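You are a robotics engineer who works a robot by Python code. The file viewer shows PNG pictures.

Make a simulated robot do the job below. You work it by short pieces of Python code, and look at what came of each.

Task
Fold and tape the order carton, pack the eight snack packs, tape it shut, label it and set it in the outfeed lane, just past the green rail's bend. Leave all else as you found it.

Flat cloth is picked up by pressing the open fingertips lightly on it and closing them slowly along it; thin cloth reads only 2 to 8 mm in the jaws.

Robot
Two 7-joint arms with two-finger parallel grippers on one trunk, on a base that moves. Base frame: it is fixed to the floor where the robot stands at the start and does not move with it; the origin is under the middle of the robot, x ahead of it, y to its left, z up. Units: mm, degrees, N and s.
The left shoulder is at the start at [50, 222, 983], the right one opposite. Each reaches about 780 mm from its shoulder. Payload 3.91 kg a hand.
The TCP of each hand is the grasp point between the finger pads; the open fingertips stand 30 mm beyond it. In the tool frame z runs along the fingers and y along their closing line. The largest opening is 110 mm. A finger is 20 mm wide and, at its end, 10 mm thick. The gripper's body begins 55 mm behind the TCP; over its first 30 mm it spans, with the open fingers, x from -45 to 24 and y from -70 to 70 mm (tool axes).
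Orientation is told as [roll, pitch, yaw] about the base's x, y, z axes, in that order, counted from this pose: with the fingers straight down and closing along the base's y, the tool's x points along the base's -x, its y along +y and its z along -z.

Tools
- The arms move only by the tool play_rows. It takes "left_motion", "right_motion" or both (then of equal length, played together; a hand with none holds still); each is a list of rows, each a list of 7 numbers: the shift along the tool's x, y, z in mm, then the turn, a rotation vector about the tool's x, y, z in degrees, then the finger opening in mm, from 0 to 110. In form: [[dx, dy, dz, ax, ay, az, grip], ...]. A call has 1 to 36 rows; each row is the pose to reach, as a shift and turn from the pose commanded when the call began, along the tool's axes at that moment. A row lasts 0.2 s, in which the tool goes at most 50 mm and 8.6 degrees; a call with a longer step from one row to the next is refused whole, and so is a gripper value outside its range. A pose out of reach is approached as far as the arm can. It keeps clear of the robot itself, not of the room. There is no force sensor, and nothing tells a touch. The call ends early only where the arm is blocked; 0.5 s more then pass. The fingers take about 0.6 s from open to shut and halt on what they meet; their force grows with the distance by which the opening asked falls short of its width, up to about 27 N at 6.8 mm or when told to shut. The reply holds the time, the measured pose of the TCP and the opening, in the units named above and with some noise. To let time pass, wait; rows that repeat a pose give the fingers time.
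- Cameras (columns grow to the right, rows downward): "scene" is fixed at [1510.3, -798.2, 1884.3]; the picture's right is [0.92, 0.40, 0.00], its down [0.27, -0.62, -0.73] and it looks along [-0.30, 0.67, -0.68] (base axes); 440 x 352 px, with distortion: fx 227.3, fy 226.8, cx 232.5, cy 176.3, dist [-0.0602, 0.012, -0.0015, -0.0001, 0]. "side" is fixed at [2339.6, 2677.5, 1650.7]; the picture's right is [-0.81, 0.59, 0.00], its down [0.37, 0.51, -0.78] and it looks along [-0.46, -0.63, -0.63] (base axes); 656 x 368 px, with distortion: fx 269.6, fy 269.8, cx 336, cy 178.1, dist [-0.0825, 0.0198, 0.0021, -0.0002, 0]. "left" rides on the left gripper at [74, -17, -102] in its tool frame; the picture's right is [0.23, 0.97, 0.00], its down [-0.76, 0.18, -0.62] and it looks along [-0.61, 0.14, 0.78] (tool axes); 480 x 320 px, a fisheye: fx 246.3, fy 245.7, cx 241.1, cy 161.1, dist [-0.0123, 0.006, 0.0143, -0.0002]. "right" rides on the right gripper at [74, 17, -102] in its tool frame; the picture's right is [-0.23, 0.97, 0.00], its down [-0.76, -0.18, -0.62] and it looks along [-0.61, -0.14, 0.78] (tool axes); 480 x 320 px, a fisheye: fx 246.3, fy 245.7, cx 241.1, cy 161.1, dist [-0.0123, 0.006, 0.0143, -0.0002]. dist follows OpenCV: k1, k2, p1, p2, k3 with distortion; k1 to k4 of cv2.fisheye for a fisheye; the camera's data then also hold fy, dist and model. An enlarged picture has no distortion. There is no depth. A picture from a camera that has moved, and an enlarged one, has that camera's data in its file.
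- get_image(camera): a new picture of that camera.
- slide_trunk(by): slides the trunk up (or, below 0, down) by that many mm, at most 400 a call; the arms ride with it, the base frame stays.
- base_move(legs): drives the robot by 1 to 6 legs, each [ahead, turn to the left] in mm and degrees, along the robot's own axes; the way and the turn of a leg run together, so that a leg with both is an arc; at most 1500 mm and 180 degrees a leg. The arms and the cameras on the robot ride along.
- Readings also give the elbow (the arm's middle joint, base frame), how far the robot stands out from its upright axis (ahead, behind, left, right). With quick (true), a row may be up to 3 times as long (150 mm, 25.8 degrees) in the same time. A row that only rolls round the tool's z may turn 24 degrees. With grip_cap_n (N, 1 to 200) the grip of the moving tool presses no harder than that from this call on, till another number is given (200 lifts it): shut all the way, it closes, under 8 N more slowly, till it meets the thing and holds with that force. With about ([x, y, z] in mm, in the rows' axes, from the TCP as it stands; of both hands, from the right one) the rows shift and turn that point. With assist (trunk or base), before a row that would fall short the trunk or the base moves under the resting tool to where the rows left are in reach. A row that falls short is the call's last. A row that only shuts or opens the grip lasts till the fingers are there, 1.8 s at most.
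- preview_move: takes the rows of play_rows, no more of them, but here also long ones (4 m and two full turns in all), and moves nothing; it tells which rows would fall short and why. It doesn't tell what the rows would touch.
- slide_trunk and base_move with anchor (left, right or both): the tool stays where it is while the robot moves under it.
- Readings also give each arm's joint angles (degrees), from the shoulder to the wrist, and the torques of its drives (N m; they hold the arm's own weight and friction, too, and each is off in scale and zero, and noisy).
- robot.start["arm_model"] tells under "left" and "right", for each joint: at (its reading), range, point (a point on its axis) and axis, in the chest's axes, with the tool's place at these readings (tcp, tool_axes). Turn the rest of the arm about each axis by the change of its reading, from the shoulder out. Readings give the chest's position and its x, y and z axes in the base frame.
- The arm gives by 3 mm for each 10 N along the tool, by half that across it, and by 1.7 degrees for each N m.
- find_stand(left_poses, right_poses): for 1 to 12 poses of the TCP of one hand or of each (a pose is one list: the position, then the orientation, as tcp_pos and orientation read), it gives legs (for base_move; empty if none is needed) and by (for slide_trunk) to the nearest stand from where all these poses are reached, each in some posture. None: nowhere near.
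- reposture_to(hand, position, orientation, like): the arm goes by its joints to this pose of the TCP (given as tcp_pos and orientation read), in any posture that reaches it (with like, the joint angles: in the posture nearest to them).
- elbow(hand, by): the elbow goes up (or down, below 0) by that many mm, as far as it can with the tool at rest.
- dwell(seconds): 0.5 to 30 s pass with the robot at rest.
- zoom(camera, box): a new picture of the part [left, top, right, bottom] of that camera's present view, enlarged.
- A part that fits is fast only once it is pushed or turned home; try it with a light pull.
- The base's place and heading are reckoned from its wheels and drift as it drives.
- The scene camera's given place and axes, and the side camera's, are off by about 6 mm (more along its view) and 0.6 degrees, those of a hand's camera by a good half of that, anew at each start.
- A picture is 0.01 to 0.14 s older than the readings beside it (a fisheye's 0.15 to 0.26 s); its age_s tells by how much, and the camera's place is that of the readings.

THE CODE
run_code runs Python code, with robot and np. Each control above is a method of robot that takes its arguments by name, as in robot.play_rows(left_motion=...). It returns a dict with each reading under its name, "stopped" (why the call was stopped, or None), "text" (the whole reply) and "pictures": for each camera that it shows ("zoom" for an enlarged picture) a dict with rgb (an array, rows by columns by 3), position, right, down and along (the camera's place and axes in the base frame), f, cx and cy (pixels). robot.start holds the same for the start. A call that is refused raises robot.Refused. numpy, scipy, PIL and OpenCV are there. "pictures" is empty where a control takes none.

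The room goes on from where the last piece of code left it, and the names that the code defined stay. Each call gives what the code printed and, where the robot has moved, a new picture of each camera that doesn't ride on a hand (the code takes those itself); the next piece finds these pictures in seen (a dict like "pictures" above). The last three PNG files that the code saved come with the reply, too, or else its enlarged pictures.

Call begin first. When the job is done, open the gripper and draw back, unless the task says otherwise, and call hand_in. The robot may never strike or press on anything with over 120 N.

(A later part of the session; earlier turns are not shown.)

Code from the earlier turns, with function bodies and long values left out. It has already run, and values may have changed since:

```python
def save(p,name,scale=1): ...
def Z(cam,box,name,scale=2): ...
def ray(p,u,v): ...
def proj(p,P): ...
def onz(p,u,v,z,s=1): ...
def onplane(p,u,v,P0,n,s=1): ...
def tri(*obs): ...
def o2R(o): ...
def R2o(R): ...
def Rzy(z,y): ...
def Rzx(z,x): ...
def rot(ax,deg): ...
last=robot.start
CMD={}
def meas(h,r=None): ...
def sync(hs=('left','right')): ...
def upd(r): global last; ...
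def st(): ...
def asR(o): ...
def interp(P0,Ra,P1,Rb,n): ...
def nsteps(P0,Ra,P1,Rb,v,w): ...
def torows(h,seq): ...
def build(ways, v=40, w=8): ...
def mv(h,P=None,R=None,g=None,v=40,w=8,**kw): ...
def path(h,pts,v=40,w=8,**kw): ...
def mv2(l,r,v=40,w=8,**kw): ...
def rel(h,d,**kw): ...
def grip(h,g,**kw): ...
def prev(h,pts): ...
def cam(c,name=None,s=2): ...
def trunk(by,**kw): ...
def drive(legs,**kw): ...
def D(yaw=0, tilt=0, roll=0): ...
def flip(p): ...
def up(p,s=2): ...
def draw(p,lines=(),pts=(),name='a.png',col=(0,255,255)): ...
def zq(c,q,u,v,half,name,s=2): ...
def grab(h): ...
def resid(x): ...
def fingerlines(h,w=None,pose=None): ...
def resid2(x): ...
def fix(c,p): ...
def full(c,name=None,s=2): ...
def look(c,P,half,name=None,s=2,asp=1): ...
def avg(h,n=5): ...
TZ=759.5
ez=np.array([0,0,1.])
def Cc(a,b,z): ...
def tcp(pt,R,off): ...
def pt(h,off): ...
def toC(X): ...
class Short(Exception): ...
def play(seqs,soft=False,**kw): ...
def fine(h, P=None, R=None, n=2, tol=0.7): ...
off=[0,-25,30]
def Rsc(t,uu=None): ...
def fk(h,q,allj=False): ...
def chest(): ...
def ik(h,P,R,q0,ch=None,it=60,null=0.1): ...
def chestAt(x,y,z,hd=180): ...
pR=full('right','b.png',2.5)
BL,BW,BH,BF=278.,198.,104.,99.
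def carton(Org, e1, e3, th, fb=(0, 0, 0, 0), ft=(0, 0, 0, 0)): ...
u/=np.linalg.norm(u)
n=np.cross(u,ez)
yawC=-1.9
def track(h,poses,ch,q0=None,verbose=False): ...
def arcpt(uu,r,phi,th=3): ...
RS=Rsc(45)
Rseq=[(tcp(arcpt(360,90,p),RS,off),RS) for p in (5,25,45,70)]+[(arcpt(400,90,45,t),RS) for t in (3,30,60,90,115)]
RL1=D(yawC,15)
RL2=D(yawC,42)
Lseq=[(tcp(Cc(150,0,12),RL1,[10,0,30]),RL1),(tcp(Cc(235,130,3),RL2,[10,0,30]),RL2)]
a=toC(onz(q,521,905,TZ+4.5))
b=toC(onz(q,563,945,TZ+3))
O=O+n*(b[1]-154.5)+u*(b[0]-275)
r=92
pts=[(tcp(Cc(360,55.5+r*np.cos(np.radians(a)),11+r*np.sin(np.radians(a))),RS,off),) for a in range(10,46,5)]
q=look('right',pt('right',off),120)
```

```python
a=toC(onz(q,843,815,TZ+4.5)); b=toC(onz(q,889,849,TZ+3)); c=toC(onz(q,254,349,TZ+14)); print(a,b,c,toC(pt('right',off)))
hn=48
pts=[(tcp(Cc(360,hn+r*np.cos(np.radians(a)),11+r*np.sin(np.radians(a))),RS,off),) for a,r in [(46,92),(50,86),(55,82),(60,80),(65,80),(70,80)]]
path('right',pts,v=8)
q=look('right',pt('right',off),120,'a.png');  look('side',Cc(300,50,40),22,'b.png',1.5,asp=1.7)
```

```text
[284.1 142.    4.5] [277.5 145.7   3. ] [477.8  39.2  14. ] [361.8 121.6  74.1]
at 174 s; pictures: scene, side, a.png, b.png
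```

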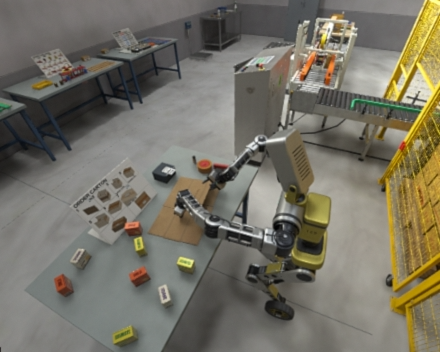

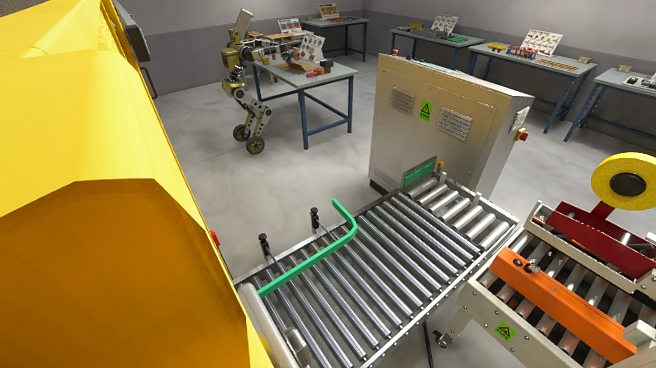

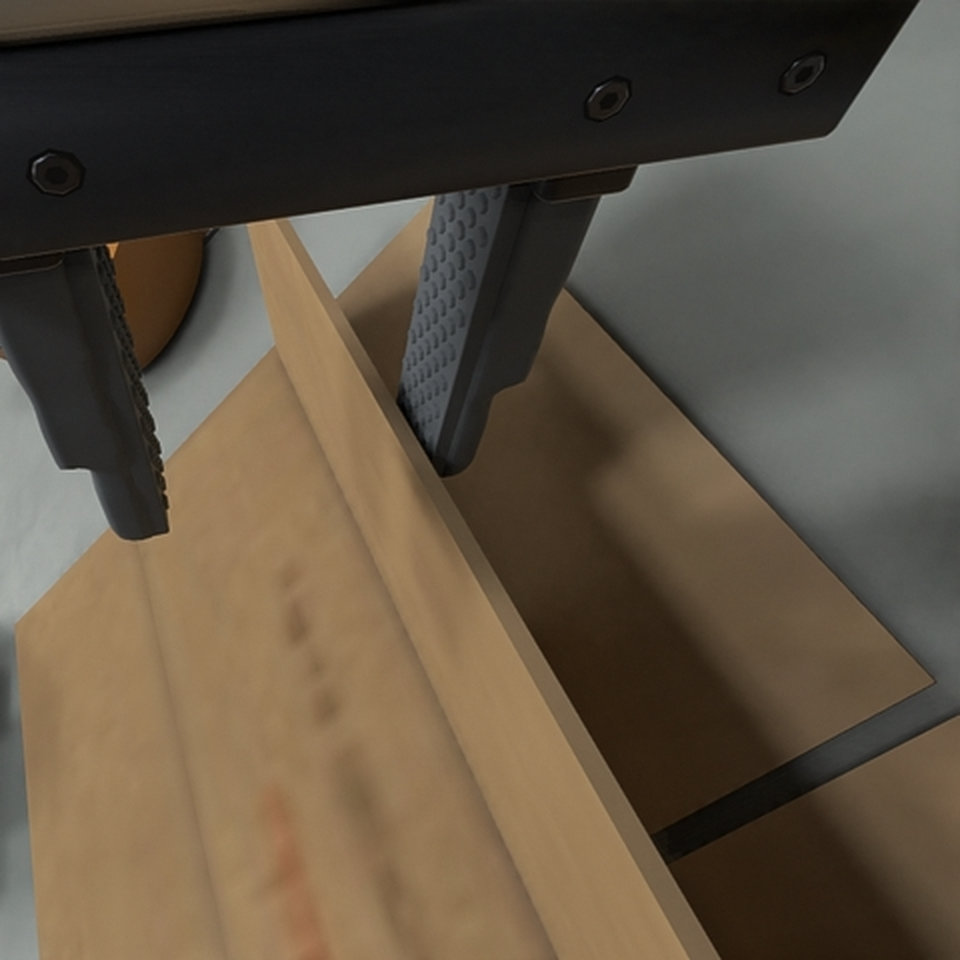

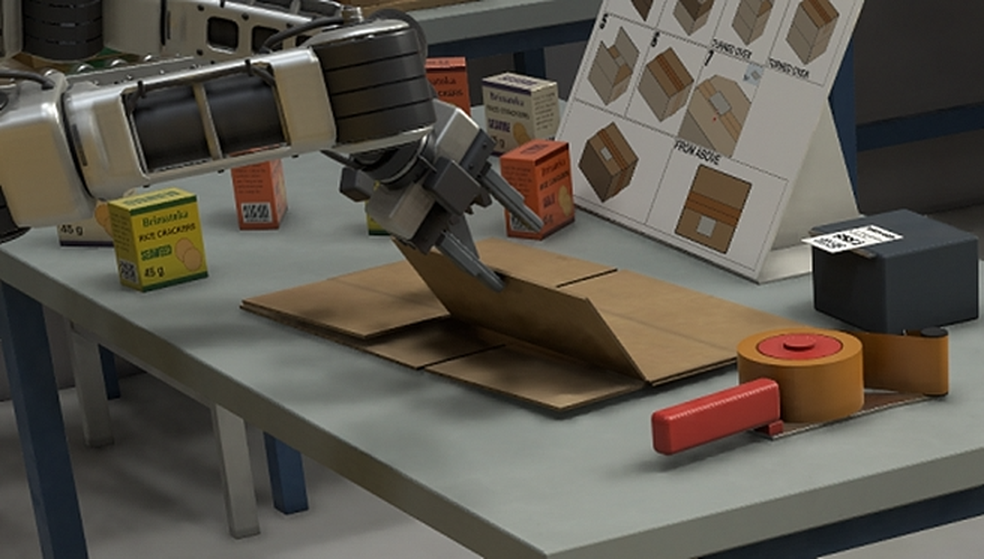

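```python
print(toC(pt('right',off)),toC(onz(q,274,345,TZ+14)),toC(onz(q,552,950,TZ+14)))
path('right',[(CMD['right'][0]+n*30-ez*25,),(CMD['right'][0]+n*60-ez*15,),(CMD['right'][0]+n*60+ez*40,)],v=12)
rel('left',[0,0,40])
mv('right',[1070,40,930],D(0,12),110)
mv('left',[1070,-270,930],D(0,12),110); upd(robot.dwell(seconds=.5))
pL=full('left','a.png',2.5); pR=full('right','b.png',2.5); st()
```

```text
[359.   77.   85.7] [477.3  -2.4  14. ] [272.2  26.9  14. ]
left [1070.8 -271.6  930.3] [  0.1 -12.2 179.7] w 110.1 q [ 118.2   45.9 -108.5  111.6   98.1  -79.5   62. ] elb [1267.3 -514.4 1134.3]
right [1070.    38.5  929. ] [   0.   -12.2 -179.9] w 109.4 q [ 114.8   38.7 -104.4  110.2  -82.8   80.7 -109.7] elb [1228.8  300.8 1133.8]
t 183.2 base [1509.9, -87.8, -179.2] chest [1508.3, -87.5, 1035.1] trunk [-277.0, 205.0] out [472.0, 293.0, 489.0, 458.0]
at 183 s; pictures: scene, side, a.png, b.png
```

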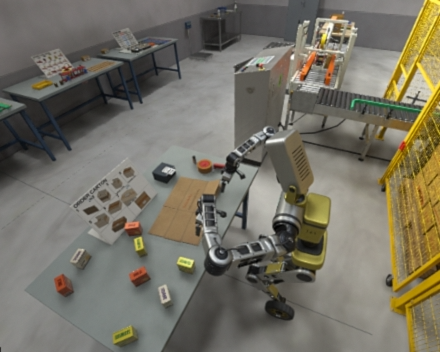

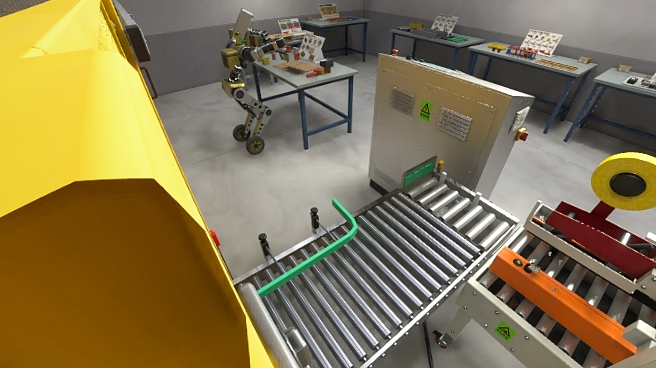

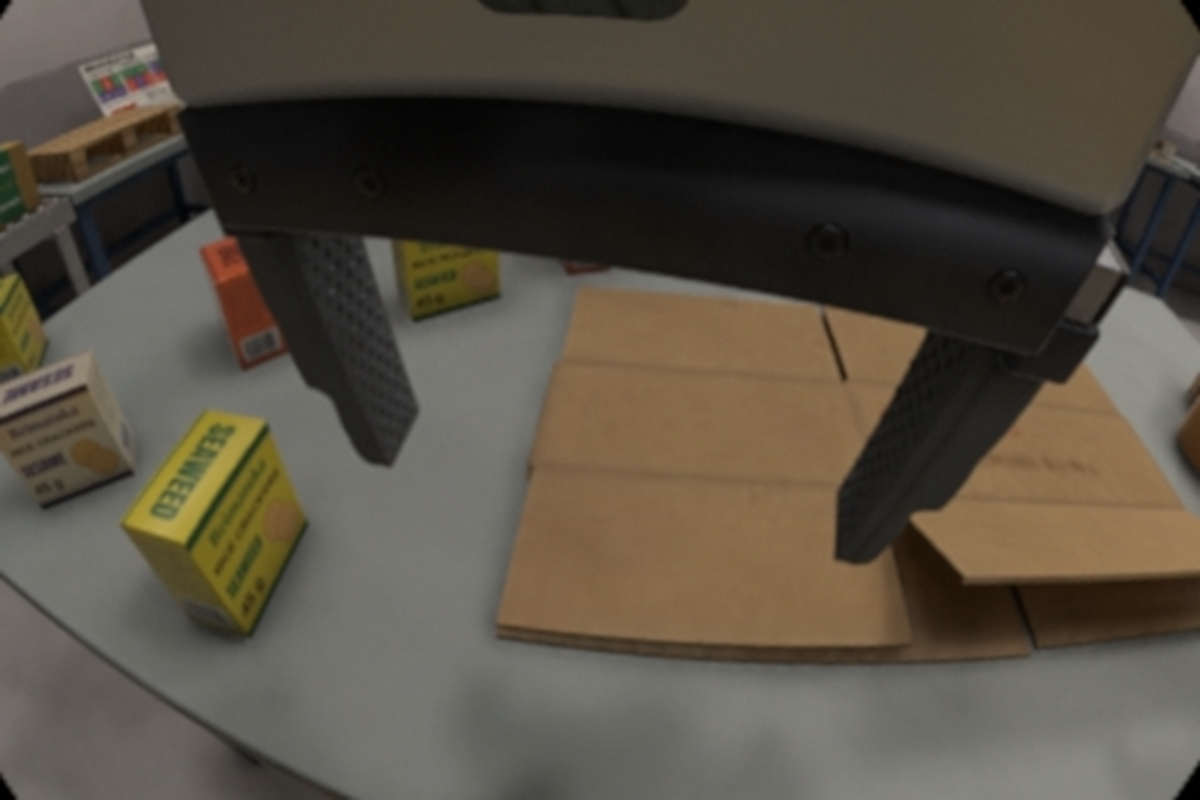

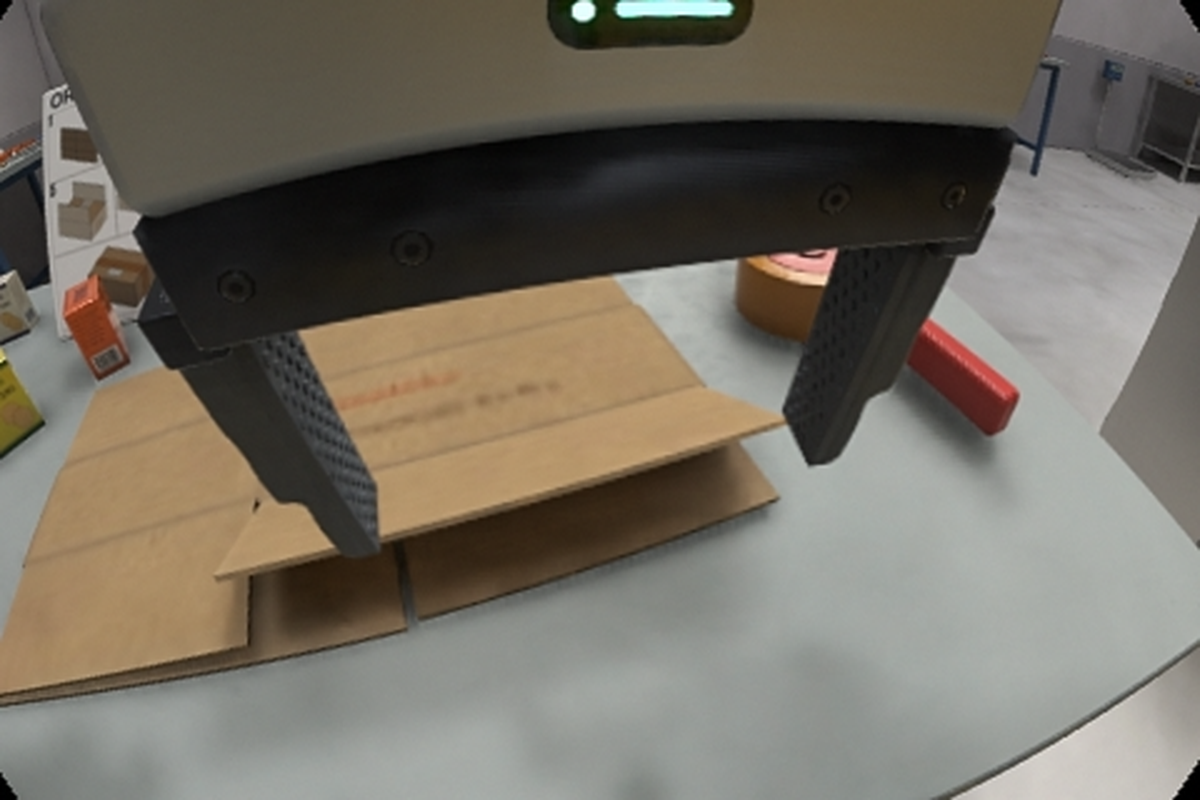

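```python
e1=tri((pL,962,577),(pR,214,574)); print(e1); print(tri((pL,1029,655),(pR,407,629)),tri((pL,911,643),(pR,247,644)))
A_=onz(pL,497,637,TZ); Dn=onz(pR,407,629,TZ+1); Cn=onz(pR,704,385,TZ+14); An=onz(pL,529,470,TZ+3); print(A_,Dn,An,Cn)
u=Cn-An; u[2]=0; u/=np.linalg.norm(u); n=np.cross(u,ez); O=An-52*n; O[2]=TZ; yawC=-np.degrees(np.arctan2(u[0],u[1])); print(O,yawC,toC(e1[0]),toC(Dn),toC(Cn))
d=toC(e1[0]); print('angle',np.degrees(np.arctan2(d[2]-14,d[1]-55)))
```

```text
(array([1004.9, -121.8,  814. ]), [1.4, 1.4])
(array([1008.8,  -46.8,  758. ]), [0.9, 0.9]) (array([1013.8, -127.2,  769.2]), [0.8, 0.8])
[1042.4 -317.6  759.5] [1009.4  -46.2  760.5] [ 941.4 -332.3  762.5] [890.2 139.9 773.5]
[ 889.7 -337.9  759.5] 6.191355020581376 [202.4 137.8  54.5] [277.1 150.4   1. ] [474.9  52.   14. ]
angle 26.05400067028446
at 183 s; pictures: none, as the robot has not moved
```

```python
def Rpin(t,psi,uu=None): return Rsc(t,uu)@rot([0,1,0],psi)
for psi in (-30,-15,0,15,30):
    R=Rpin(60,psi); seq=[(arcpt(420,125,30),R)]+[(arcpt(420,85,30,t)+[40,20,0],R) for t in (3,20,40,60,90,112)]
    print(psi,R[:,2].round(2),track('right',seq,chest())[0])
R=Rpin(60,-20); seq=[(arcpt(420,125,30),R)]+[(arcpt(420,85,30,t)+[40,20,0],R) for t in (3,20,40,60,90,112)]
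track('right',seq,chest(),verbose=True);
R=Rpin(60,20); seq=[(arcpt(420,125,30),R)]+[(arcpt(420,85,30,t)+[40,20,0],R) for t in (3,20,40,60,90,112)]
track('right',seq,chest(),verbose=True);
```

```text
-30 [-0.8  0.4 -0.4] [0.  6.1]
-15 [-0.9  0.2 -0.5] [16.6  0. ]
0 [-0.9 -0.1 -0.5] [52.4  0. ]
15 [-0.8 -0.3 -0.5] [0.  3.6]
30 [-0.7 -0.6 -0.4] [ 0. 18.]
[  96.   39. -121.  122. -161.   87.   17.] 0.0 3 [1211.  304. 1051.]
[  97.   40. -127.  122. -164.   85.   21.] 0.0 0 [1214.  309. 1054.]
[ 105.   40. -123.  126. -155.   87.   16.] 0.0 9 [1220.  311. 1085.]
[ 113.   35. -118.  126. -142.   90.   15.] 0.0 18 [1215.  285. 1128.]
[ 122.   24. -115.  122. -128.   91.   17.] 0.0 22 [1211.  233. 1175.]
[ 127.    4. -112.  108. -115.   91.   19.] 0.0 24 [1213.  132. 1209.]
[ 125.  -10. -111.   95. -112.   92.   20.] 0.0 13 [1214.   59. 1193.]
[  56.   67.  -74.  121. -154.   32.  -26.] 0.0 10 [1337.  398.  964.]
[  35.   66.  -54.  120. -150.   31.  -38.] 0.0 14 [1363.  398.  930.]
[  39.   65.  -47.  125. -140.   41.  -43.] 0.0 19 [1354.  396.  935.]
[  48.   58.  -45.  128. -136.   55.  -42.] 0.0 16 [1317.  378.  934.]
[  61.   48.  -50.  129. -137.   68.  -35.] 0.0 15 [1262.  342.  944.]
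[  79.   31.  -67.  124. -142.   77.  -20.] 0.0 20 [1193.  269.  993.]
[  92.   19.  -83.  117. -144.   75.   -4.] 0.0 20 [1167.  211. 1047.]
at 183 s; pictures: none, as the robot has not moved
```

```python
RP=Rpin(63,30); Pp=arcpt(410,90,27)
mv('right',Pp-RP[:,2]*70+[0,0,40],RP,50); mv('right',Pp-RP[:,2]*55,v=20); upd(robot.dwell(seconds=.5)); st()
q=full('right'); draw(q,carton(O+1.5*ez,u,n,3,fb=(0,0,-26,0)),[Pp],name='a.png')
```

```text
left [1070.7 -271.6  930.3] [  0.1 -12.2 179.7] w 110.1 q [ 117.5   45.9 -109.   111.9   97.3  -78.7   62.4] elb [1264.7 -514.7 1137.6]
right [1018.4  115.2  834.8] [ 66.4  13.1 123.8] w 50.2 q [  60.7   73.2  -83.9  116.6 -148.     9.6  -33.3] elb [1359.5  411.7  989. ]
t 188.2 base [1509.9, -87.8, -179.2] chest [1509.4, -87.5, 1041.9] trunk [-283.0, 199.0] out [529.0, 293.0, 490.0, 565.0]
at 188 s; pictures: scene, side, a.png
```

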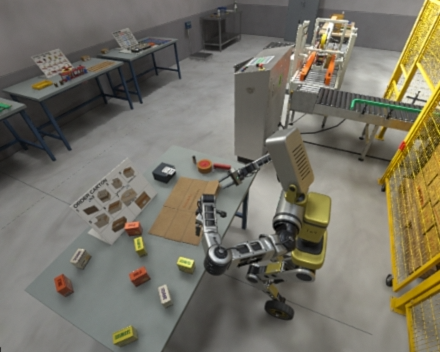

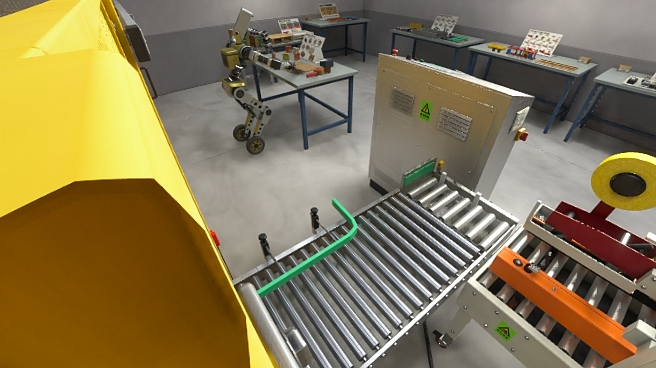

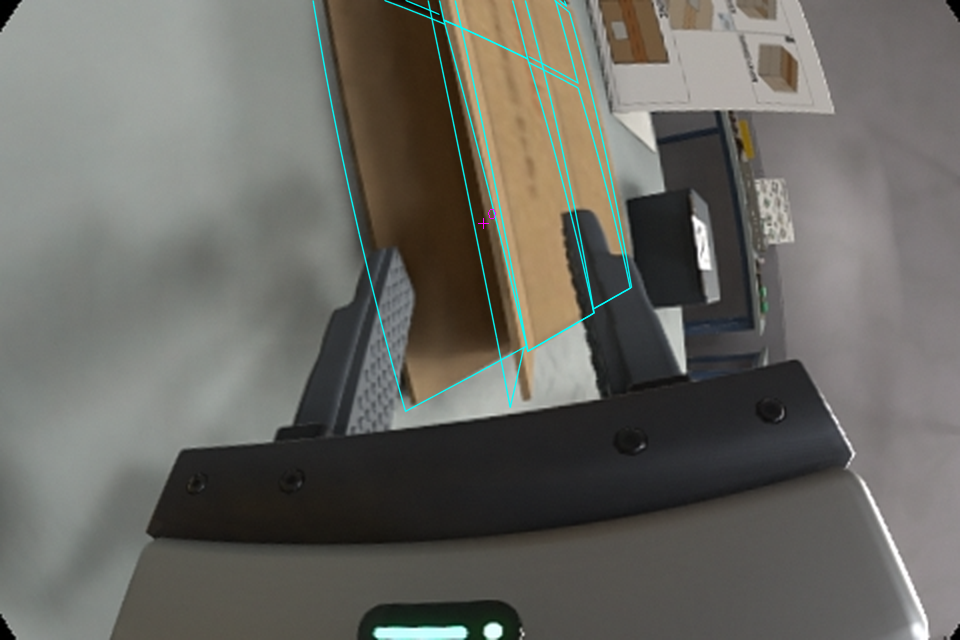

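```python
RP=Rpin(61,30); Pp=arcpt(410,88,28.5)
mv('right',Pp-RP[:,2]*50,RP,28); mv('right',Pp,v=15); grip('right',0)
# drag: new frame
u1=np.array([0.035,1,0]); u1/=np.linalg.norm(u1); O1=np.array([900,-305,TZ])
a=toC(Pp); u=u1; n=np.cross(u,ez); O=O1; yawC=-2.0
RP=Rpin(61,30); Pp=Cc(*a); mv('right',Pp+[0,0,1],RP,v=12,w=2)
upd(robot.dwell(seconds=.5)); st()
q=full('left'); draw(q,carton(O+1.5*ez,u,n,3,fb=(0,0,-29,0)),[Pp],name='a.png')
```

```text
right width 3.1
left [1071.8 -271.1  929.8] [  0.1 -12.2 179.7] w 110.1 q [ 117.6   45.9 -108.9  112.    97.4  -78.8   62.4] elb [1264.7 -514.7 1137.6]
right [1046.2  101.3  814.1] [ 65.   14.  115.3] w 3.1 q [  29.2   68.8  -54.4  124.8 -165.8   25.7  -21.8] elb [1382.1  404.2  938.3]
t 193.4 base [1509.9, -87.8, -179.2] chest [1509.6, -87.4, 1041.5] trunk [-283.0, 199.0] out [493.0, 293.0, 490.0, 563.0]
at 193 s; pictures: scene, side, a.png
```

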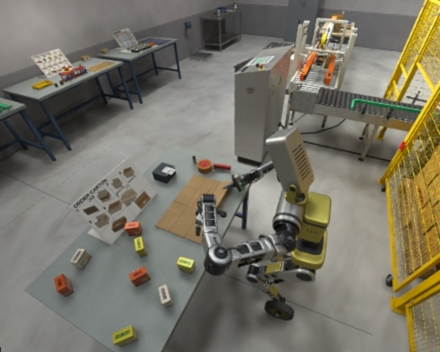

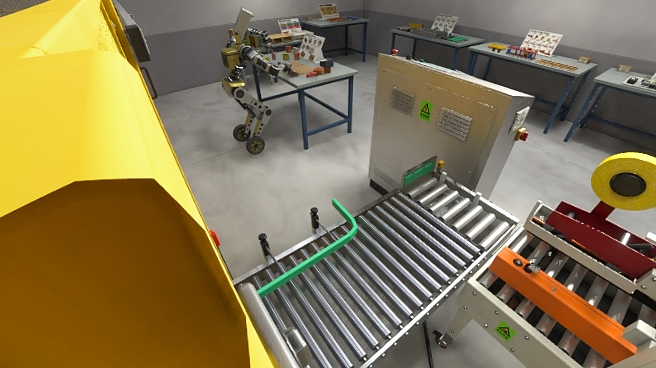

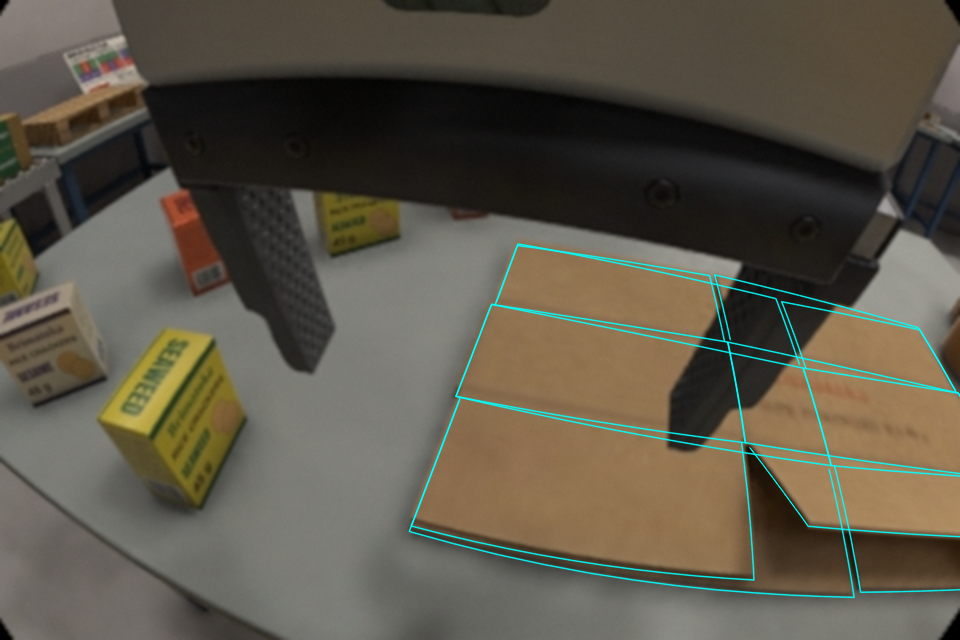

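```python
RL2=D(yawC,45); lo=[10,0,30]
mv('left',tcp(Cc(222,190,70),RL2,lo),RL2,0)
path('left',[(tcp(Cc(222,165,25),RL2,lo),),(tcp(Cc(222,138,9),RL2,lo),)],v=12); mv('left',tcp(Cc(222,138,-1),RL2,lo),v=4)
print(toC(pt('left',lo))); st()
def arcP(th): return Pp+BW*((np.cos(np.radians(th))-np.cos(np.radians(3)))*u+(np.sin(np.radians(th))-np.sin(np.radians(3)))*ez)
path('right',[(arcP(t),) for t in range(6,31,3)],v=12)
full('left','a.png'); look('side',Cc(250,50,80),26,'b.png',1.5,asp=1.7); look('scene',Cc(250,50,40),50,'c.png',2,asp=1.25); st()
```

```text
note: left off by [ 1.1  0.6 -5.1]
note: left off by [1.  0.1 3.9]
[222.3 138.6   3.1]
left [1060.8  -88.4  790.7] [ -0.5 -45.8 178.4] w 0.0 q [  98.3    7.7 -121.8  111.3   39.3  -74.5  119.6] elb [1170.  -336.4 1071. ]
right [1045.6   98.7  815.2] [ 64.9  13.6 115.1] w 3.1 q [  29.1   68.5  -54.3  124.9 -166.    26.4  -22.1] elb [1381.8  402.6  941.7]
t 197.8 base [1509.9, -87.8, -179.2] chest [1508.4, -88.3, 1042.1] trunk [-283.0, 199.0] out [493.0, 293.0, 312.0, 562.0]
left [1060.   -88.5  790.9] [ -0.5 -45.9 178.3] w 0.0 q [  98.4    7.7 -121.7  111.4   39.3  -74.6  119.6] elb [1170.  -336.4 1071. ]
right [1048.4   76.1  903.7] [ 64.3  13.6 114.6] w 3.1 q [  42.5   67.6  -51.   133.1 -146.4   42.   -30. ] elb [1354.6  401.4  955.7]
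t 199.9 base [1509.9, -87.8, -179.2] chest [1510.0, -88.5, 1041.4] trunk [-283.0, 199.0] out [492.0, 293.0, 311.0, 560.0]
at 200 s; pictures: scene, side, a.png, b.png, c.png
```

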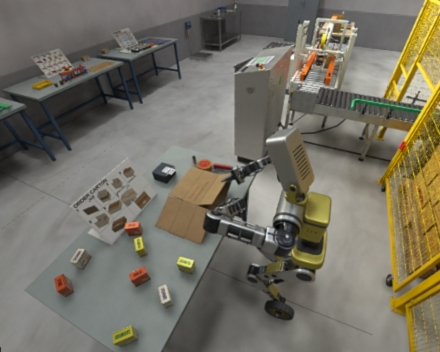

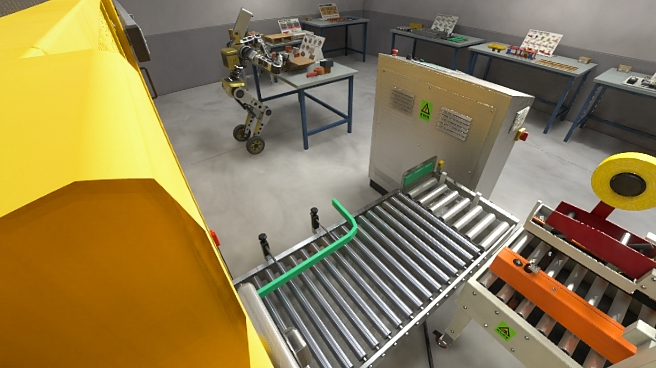

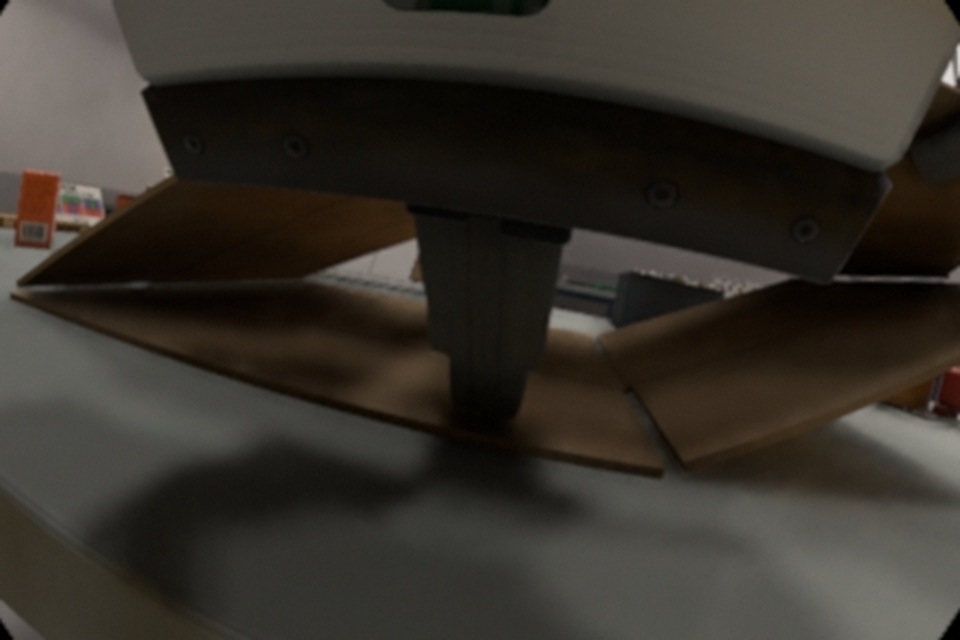

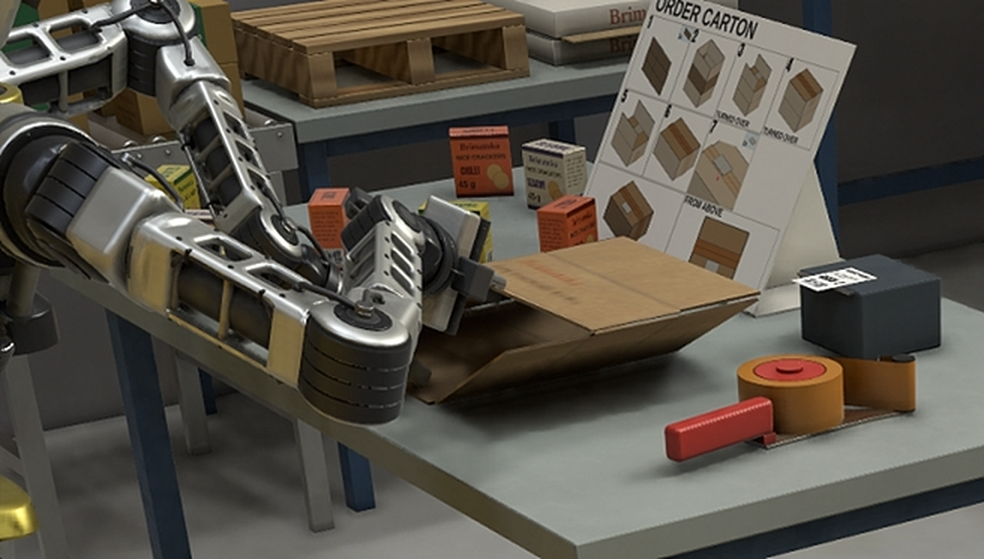

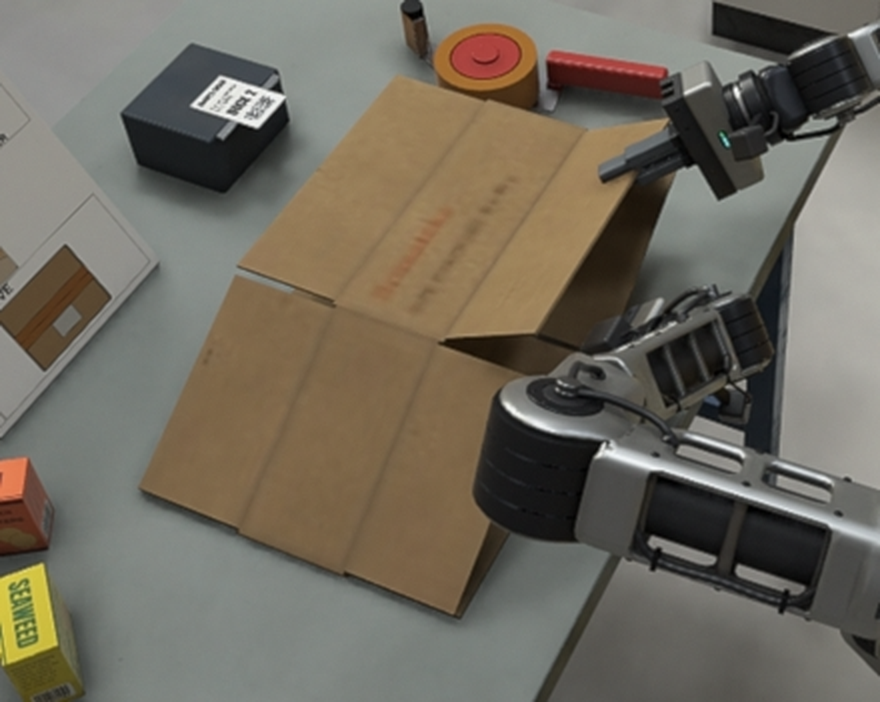

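```python
path('right',[(arcP(t),) for t in range(33,91,3)],v=12)
q=full('left'); draw(q,carton(O+1.5*ez,u,n,90,fb=(0,0,-29,0)),name='a.png'); look('side',Cc(200,50,100),28,'b.png',1.5,asp=1.7); look('scene',Cc(200,50,100),50,'c.png',2,asp=1.25); st(); print(meas('right')[0]-CMD['right'][0],meas('left')[0]-CMD['left'][0])
```

```text
note: right off by [ 4.2 -0.8  4.6]
left [1060.5  -87.8  792.2] [ -0.6 -45.9 178.3] w 0.0 q [  98.4    7.7 -121.7  111.4   39.3  -74.5  119.6] elb [1170.  -336.4 1071. ]
right [1044.4  -98.6 1006.1] [ 66.   13.1 114.8] w 3.1 q [  67.6   26.1  -58.5  125.8 -151.2   79.7  -22.9] elb [1196.4  244.7  945.8]
t 204.2 base [1509.9, -87.8, -179.2] chest [1510.5, -88.9, 1041.4] trunk [-283.0, 199.0] out [499.0, 293.0, 312.0, 406.0]
[ 4.2 -0.8  4.6] [0.7 0.7 5.4]
at 204 s; pictures: scene, side, a.png, b.png, c.png
```

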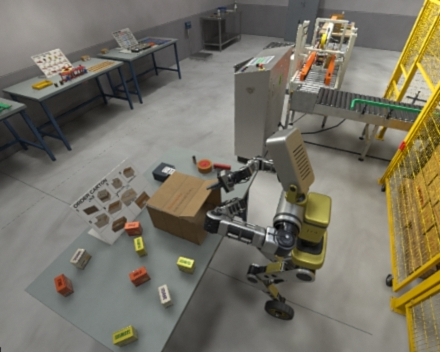

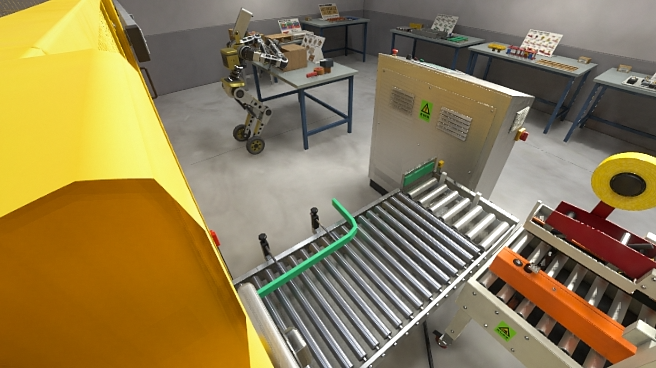

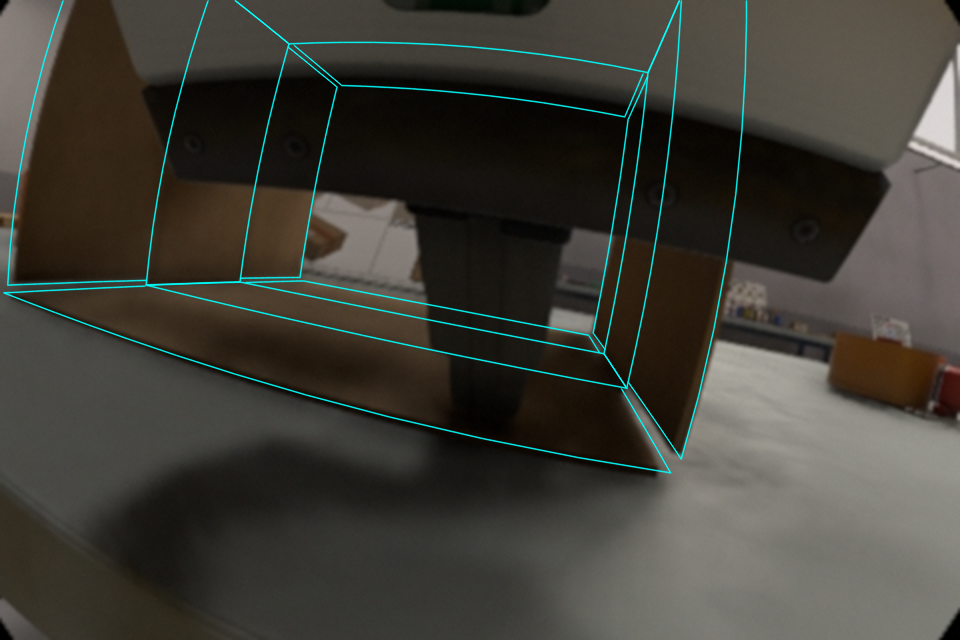

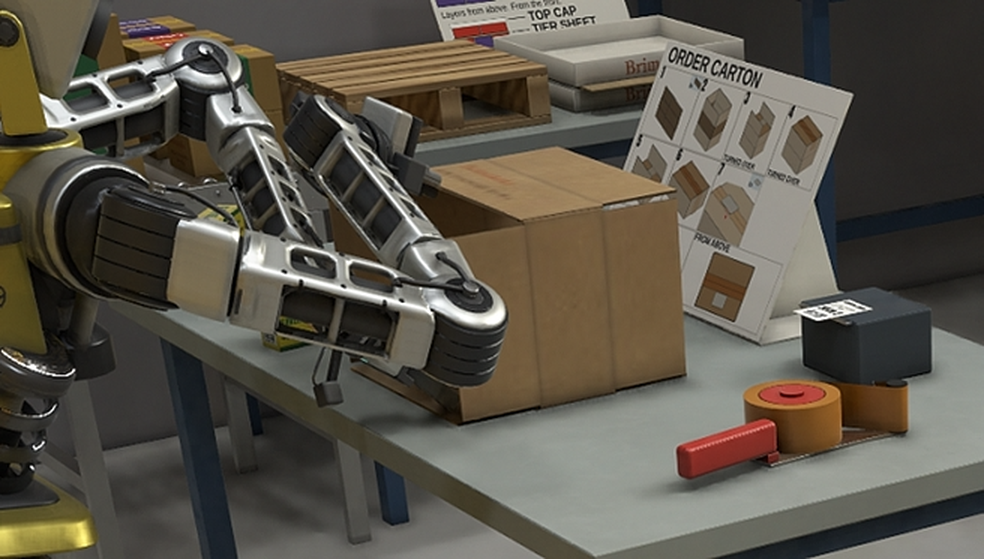

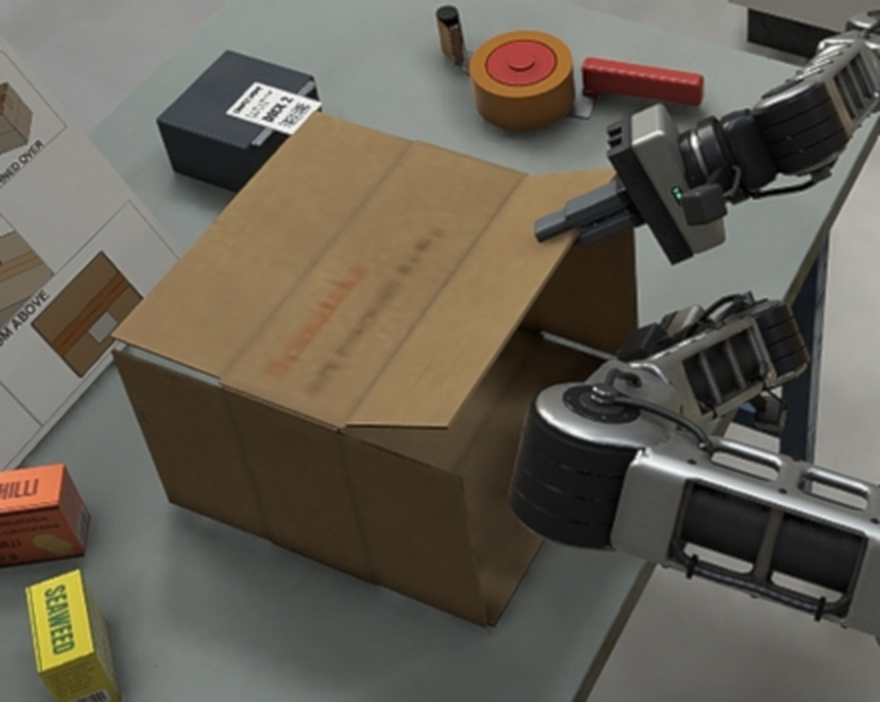

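```python
dd=np.array([3.5,0,3.5])
path('right',[(arcP(t)+dd,) for t in range(91,113,3)],v=10); print(meas('right')[0]-CMD['right'][0])
look('scene',Cc(200,50,100),50,'c.png',2,asp=1.25)
path('right',[(arcP(t)+dd,) for t in range(109,90,-3)],v=10); print(meas('right')[0]-CMD['right'][0])
grip('right',30); upd(robot.dwell(seconds=1))
q=full('left'); draw(q,carton(O+1.5*ez,u,n,90,fb=(0,0,-29,0)),name='a.png');q=full('right'); draw(q,carton(O+1.5*ez,u,n,90,fb=(0,0,-29,0)),name='b.png')
```

```text
note: right off by [ 1.2 -1.3  3.8]
[ 1.2 -1.3  3.8]
[0.1 0.7 3.5]
right width 30.0
at 213 s; pictures: scene, side, c.png, a.png, b.png
```

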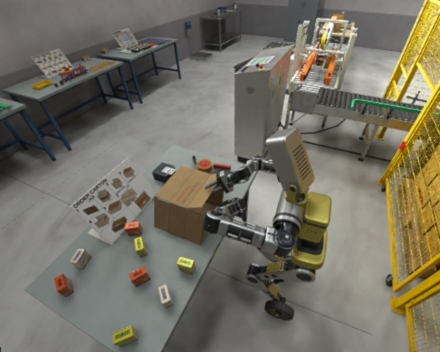

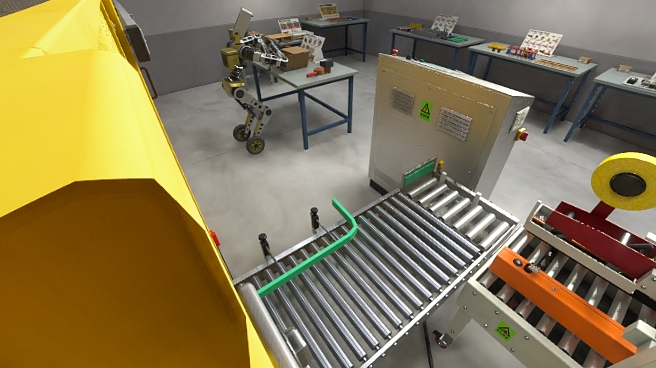

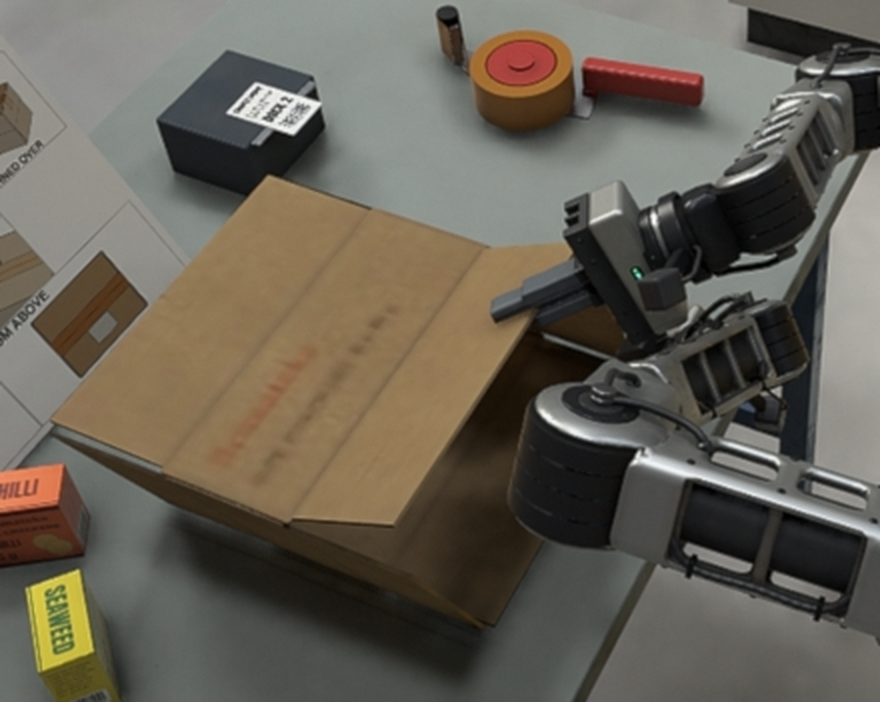

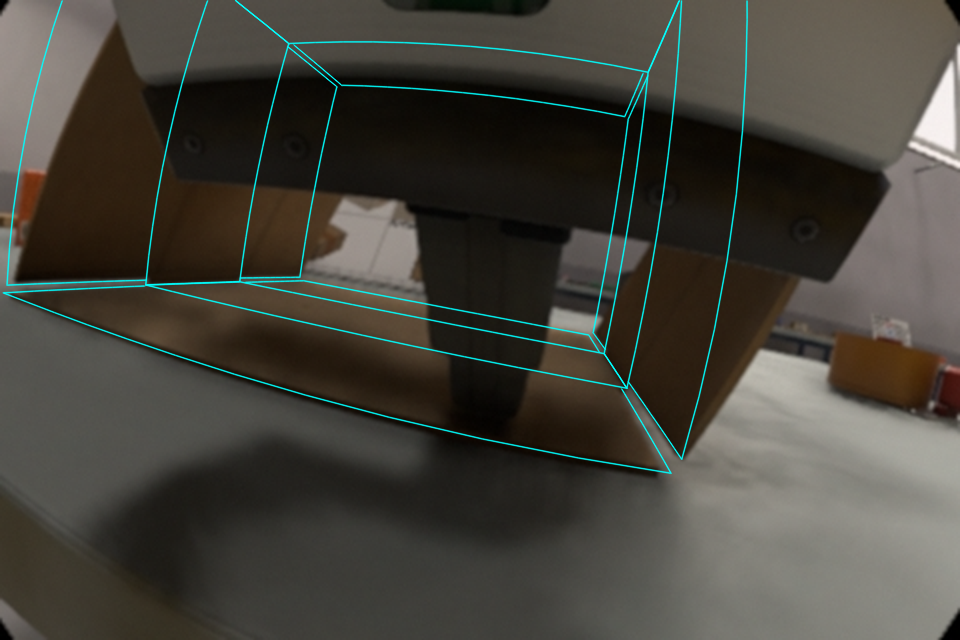

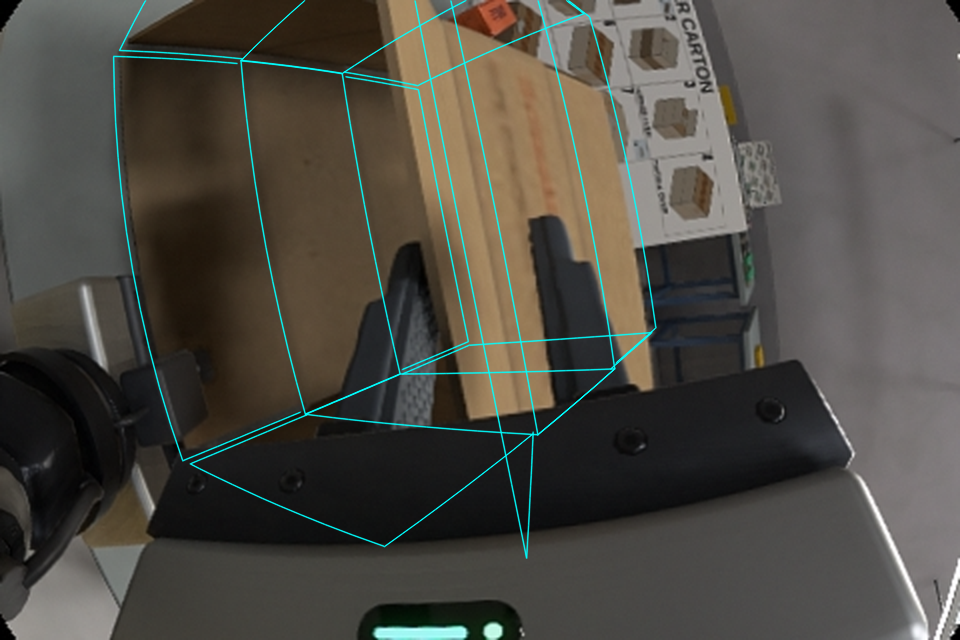

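```python
def theta_from(q,uv,u0=BL):
    X=toC(onplane(q,*uv,Cc(0,151,0),n)); return X,np.degrees(np.arctan2(X[2]-2,X[0]-u0))
q=full('left'); print(theta_from(q,(793,285)))
path('right',[(arcP(t)+dd,) for t in (84,78,72)],v=12); upd(robot.dwell(seconds=1))
q=full('left'); draw(q,carton(O+1.5*ez,u,n,72,fb=(0,0,-29,0)),name='a.png');q2=full('right'); draw(q2,carton(O+1.5*ez,u,n,72,fb=(0,0,-29,0)),name='b.png')
```

```text
(array([298.4, 151. ,  54.8]), np.float64(68.85642561288431))
at 216 s; pictures: scene, side, a.png, b.png
```

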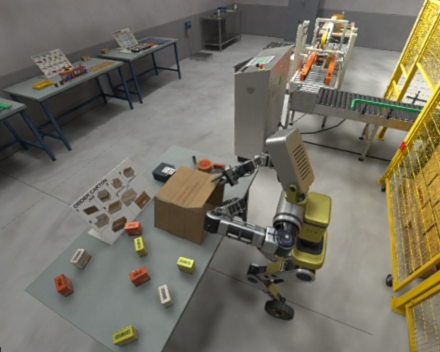

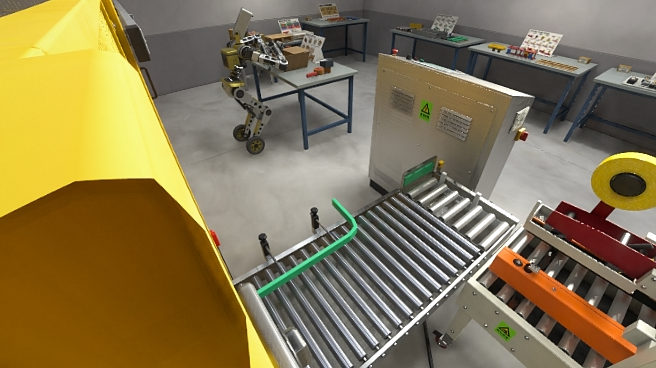

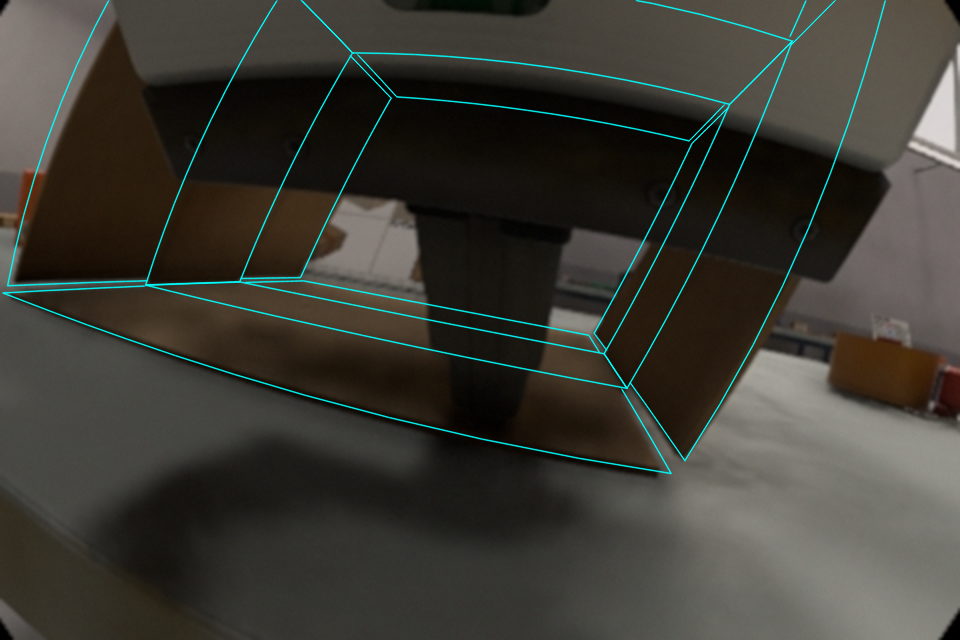

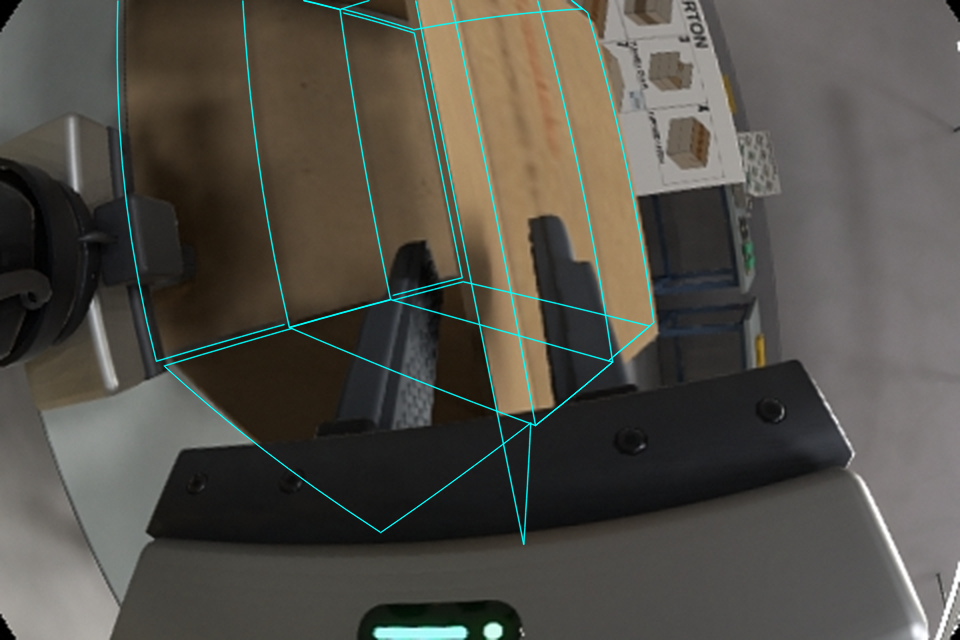

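```python
dd=np.array([3,0,4.5])
mv('right',arcP(69.5)+[3,0,2]); grip('right',0)
path('right',[(arcP(t)+dd,) for t in range(73,110,3)],v=12); print(meas('right')[0]-CMD['right'][0])
path('left',[(tcp(Cc(222,140,12),RL2,lo),),(tcp(Cc(200,185,20),RL2,lo),),(tcp(Cc(20,215,40),RL2,lo),)],v=25)
full('left','a.png')
path('right',[(arcP(t)+dd,) for t in range(112,132,3)]+[(arcP(131)+dd,)],v=10); print(meas('right')[0]-CMD['right'][0])
q=full('left'); draw(q,carton(O+1.5*ez,u,n,131,fb=(0,0,-29,0)),name='b.png'); st()
```

```text
right width 2.9
[ 0.6 -1.1  3.5]
MSG: left hand out of reach, approached as far as the arm can: row 12 (row 12: joint 4 at its end (1 is at the shoulder); short by 18.0 mm and 0.0 degrees)
STOPPED: None
left [1125.7 -275.5  823.7] [ -0.4 -45.1 178.2] w 0.0 q [ 105.2   53.8 -128.8  144.3   25.3  -72.7  105.1] elb [1279.9 -546.5 1073.5]
right [1041.3 -163.   998.3] [ 65.8  13.5 115.4] w 3.2 q [  70.1   14.3  -63.7  117.4 -156.6   81.1  -20. ] elb [1177.7  185.3  943.1]
t 223.3 base [1509.9, -87.7, -179.2] chest [1508.9, -87.7, 1036.4] trunk [-283.0, 199.0] out [501.0, 293.0, 522.0, 343.0]
Traceback (most recent call last):
  File "code47", line 5, in <module>
    path('left',[(tcp(Cc(222,140,12),RL2,lo),),(tcp(Cc(200,185,20),RL2,lo),),(tcp(Cc(20,215,40),RL2,lo),)],v=25)
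    ~~~~^^^^^^^^^^^^^^^^^^^^^^^^^^^^^^^^^^^^^^^^^^^^^^^^^^^^^^^^^^^^^^^^^^^^^^^^^^^^^^^^^^^^^^^^^^^^^^^^^^^^^^^^
  File "code6", line 66, in path
    def path(h,pts,v=40,w=8,**kw): return play(build([{h:p} for p in pts],v,w),**kw)
                                          ~~~~^^^^^^^^^^^^^^^^^^^^^^^^^^^^^^^^^^^^^^
  File "code25", line 6, in play
    if not ok and not soft: st(); raise Short()
                                  ^^^^^^^^^^^^^
Short
at 223 s; pictures: scene, side
```

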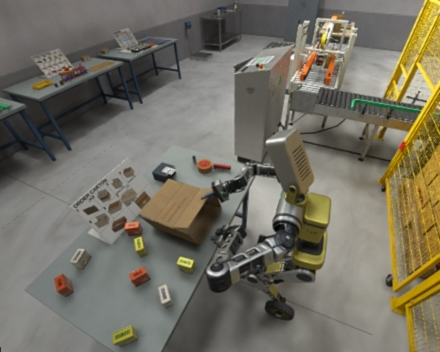

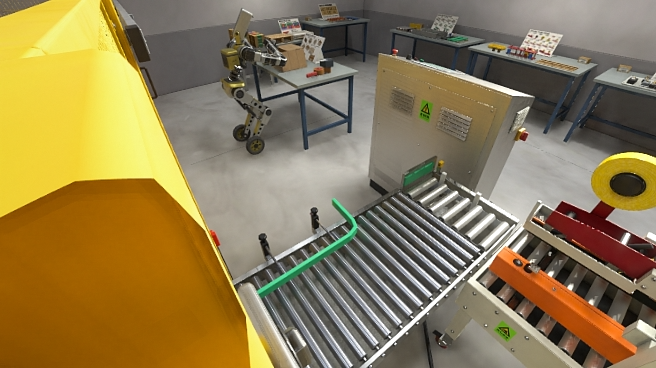

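```python
q=full('left'); draw(q,carton(O+1.5*ez,u,n,109,fb=(0,0,-29,0)),name='a.png')
path('right',[(arcP(t)+dd,) for t in range(112,132,3)]+[(arcP(131)+dd,)],v=10); print(meas('right')[0]-CMD['right'][0])
q=full('left'); draw(q,carton(O+1.5*ez,u,n,131,fb=(0,0,-29,0)),name='b.png')
path('right',[(arcP(t)+dd,) for t in range(127,90,-4)]+[(arcP(90)+dd,)],v=14); print(meas('right')[0]-CMD['right'][0])
grip('right',30); upd(robot.dwell(seconds=1))
q=full('left'); draw(q,carton(O+1.5*ez,u,n,90,fb=(0,0,-29,0)),name='c.png'); st()
```

```text
[-0.   0.8 -0.2]
[ 1.2 -0.3  0.1]
right width 30.2
left [1125.3 -275.4  823.2] [ -0.4 -45.1 178.3] w 0.0 q [ 104.4   53.5 -129.1  144.    24.4  -72.8  105.6] elb [1278.5 -544.4 1075.2]
right [1043.3  -99.1 1005. ] [ 64.2  14.1 115. ] w 30.2 q [  71.4   27.9  -61.2  125.2 -147.4   77.9  -20. ] elb [1191.2  252.3  961.1]
t 231.5 base [1509.9, -87.8, -179.2] chest [1508.9, -87.9, 1040.3] trunk [-283.0, 199.0] out [506.0, 293.0, 521.0, 414.0]
at 232 s; pictures: scene, side, a.png, b.png, c.png
```

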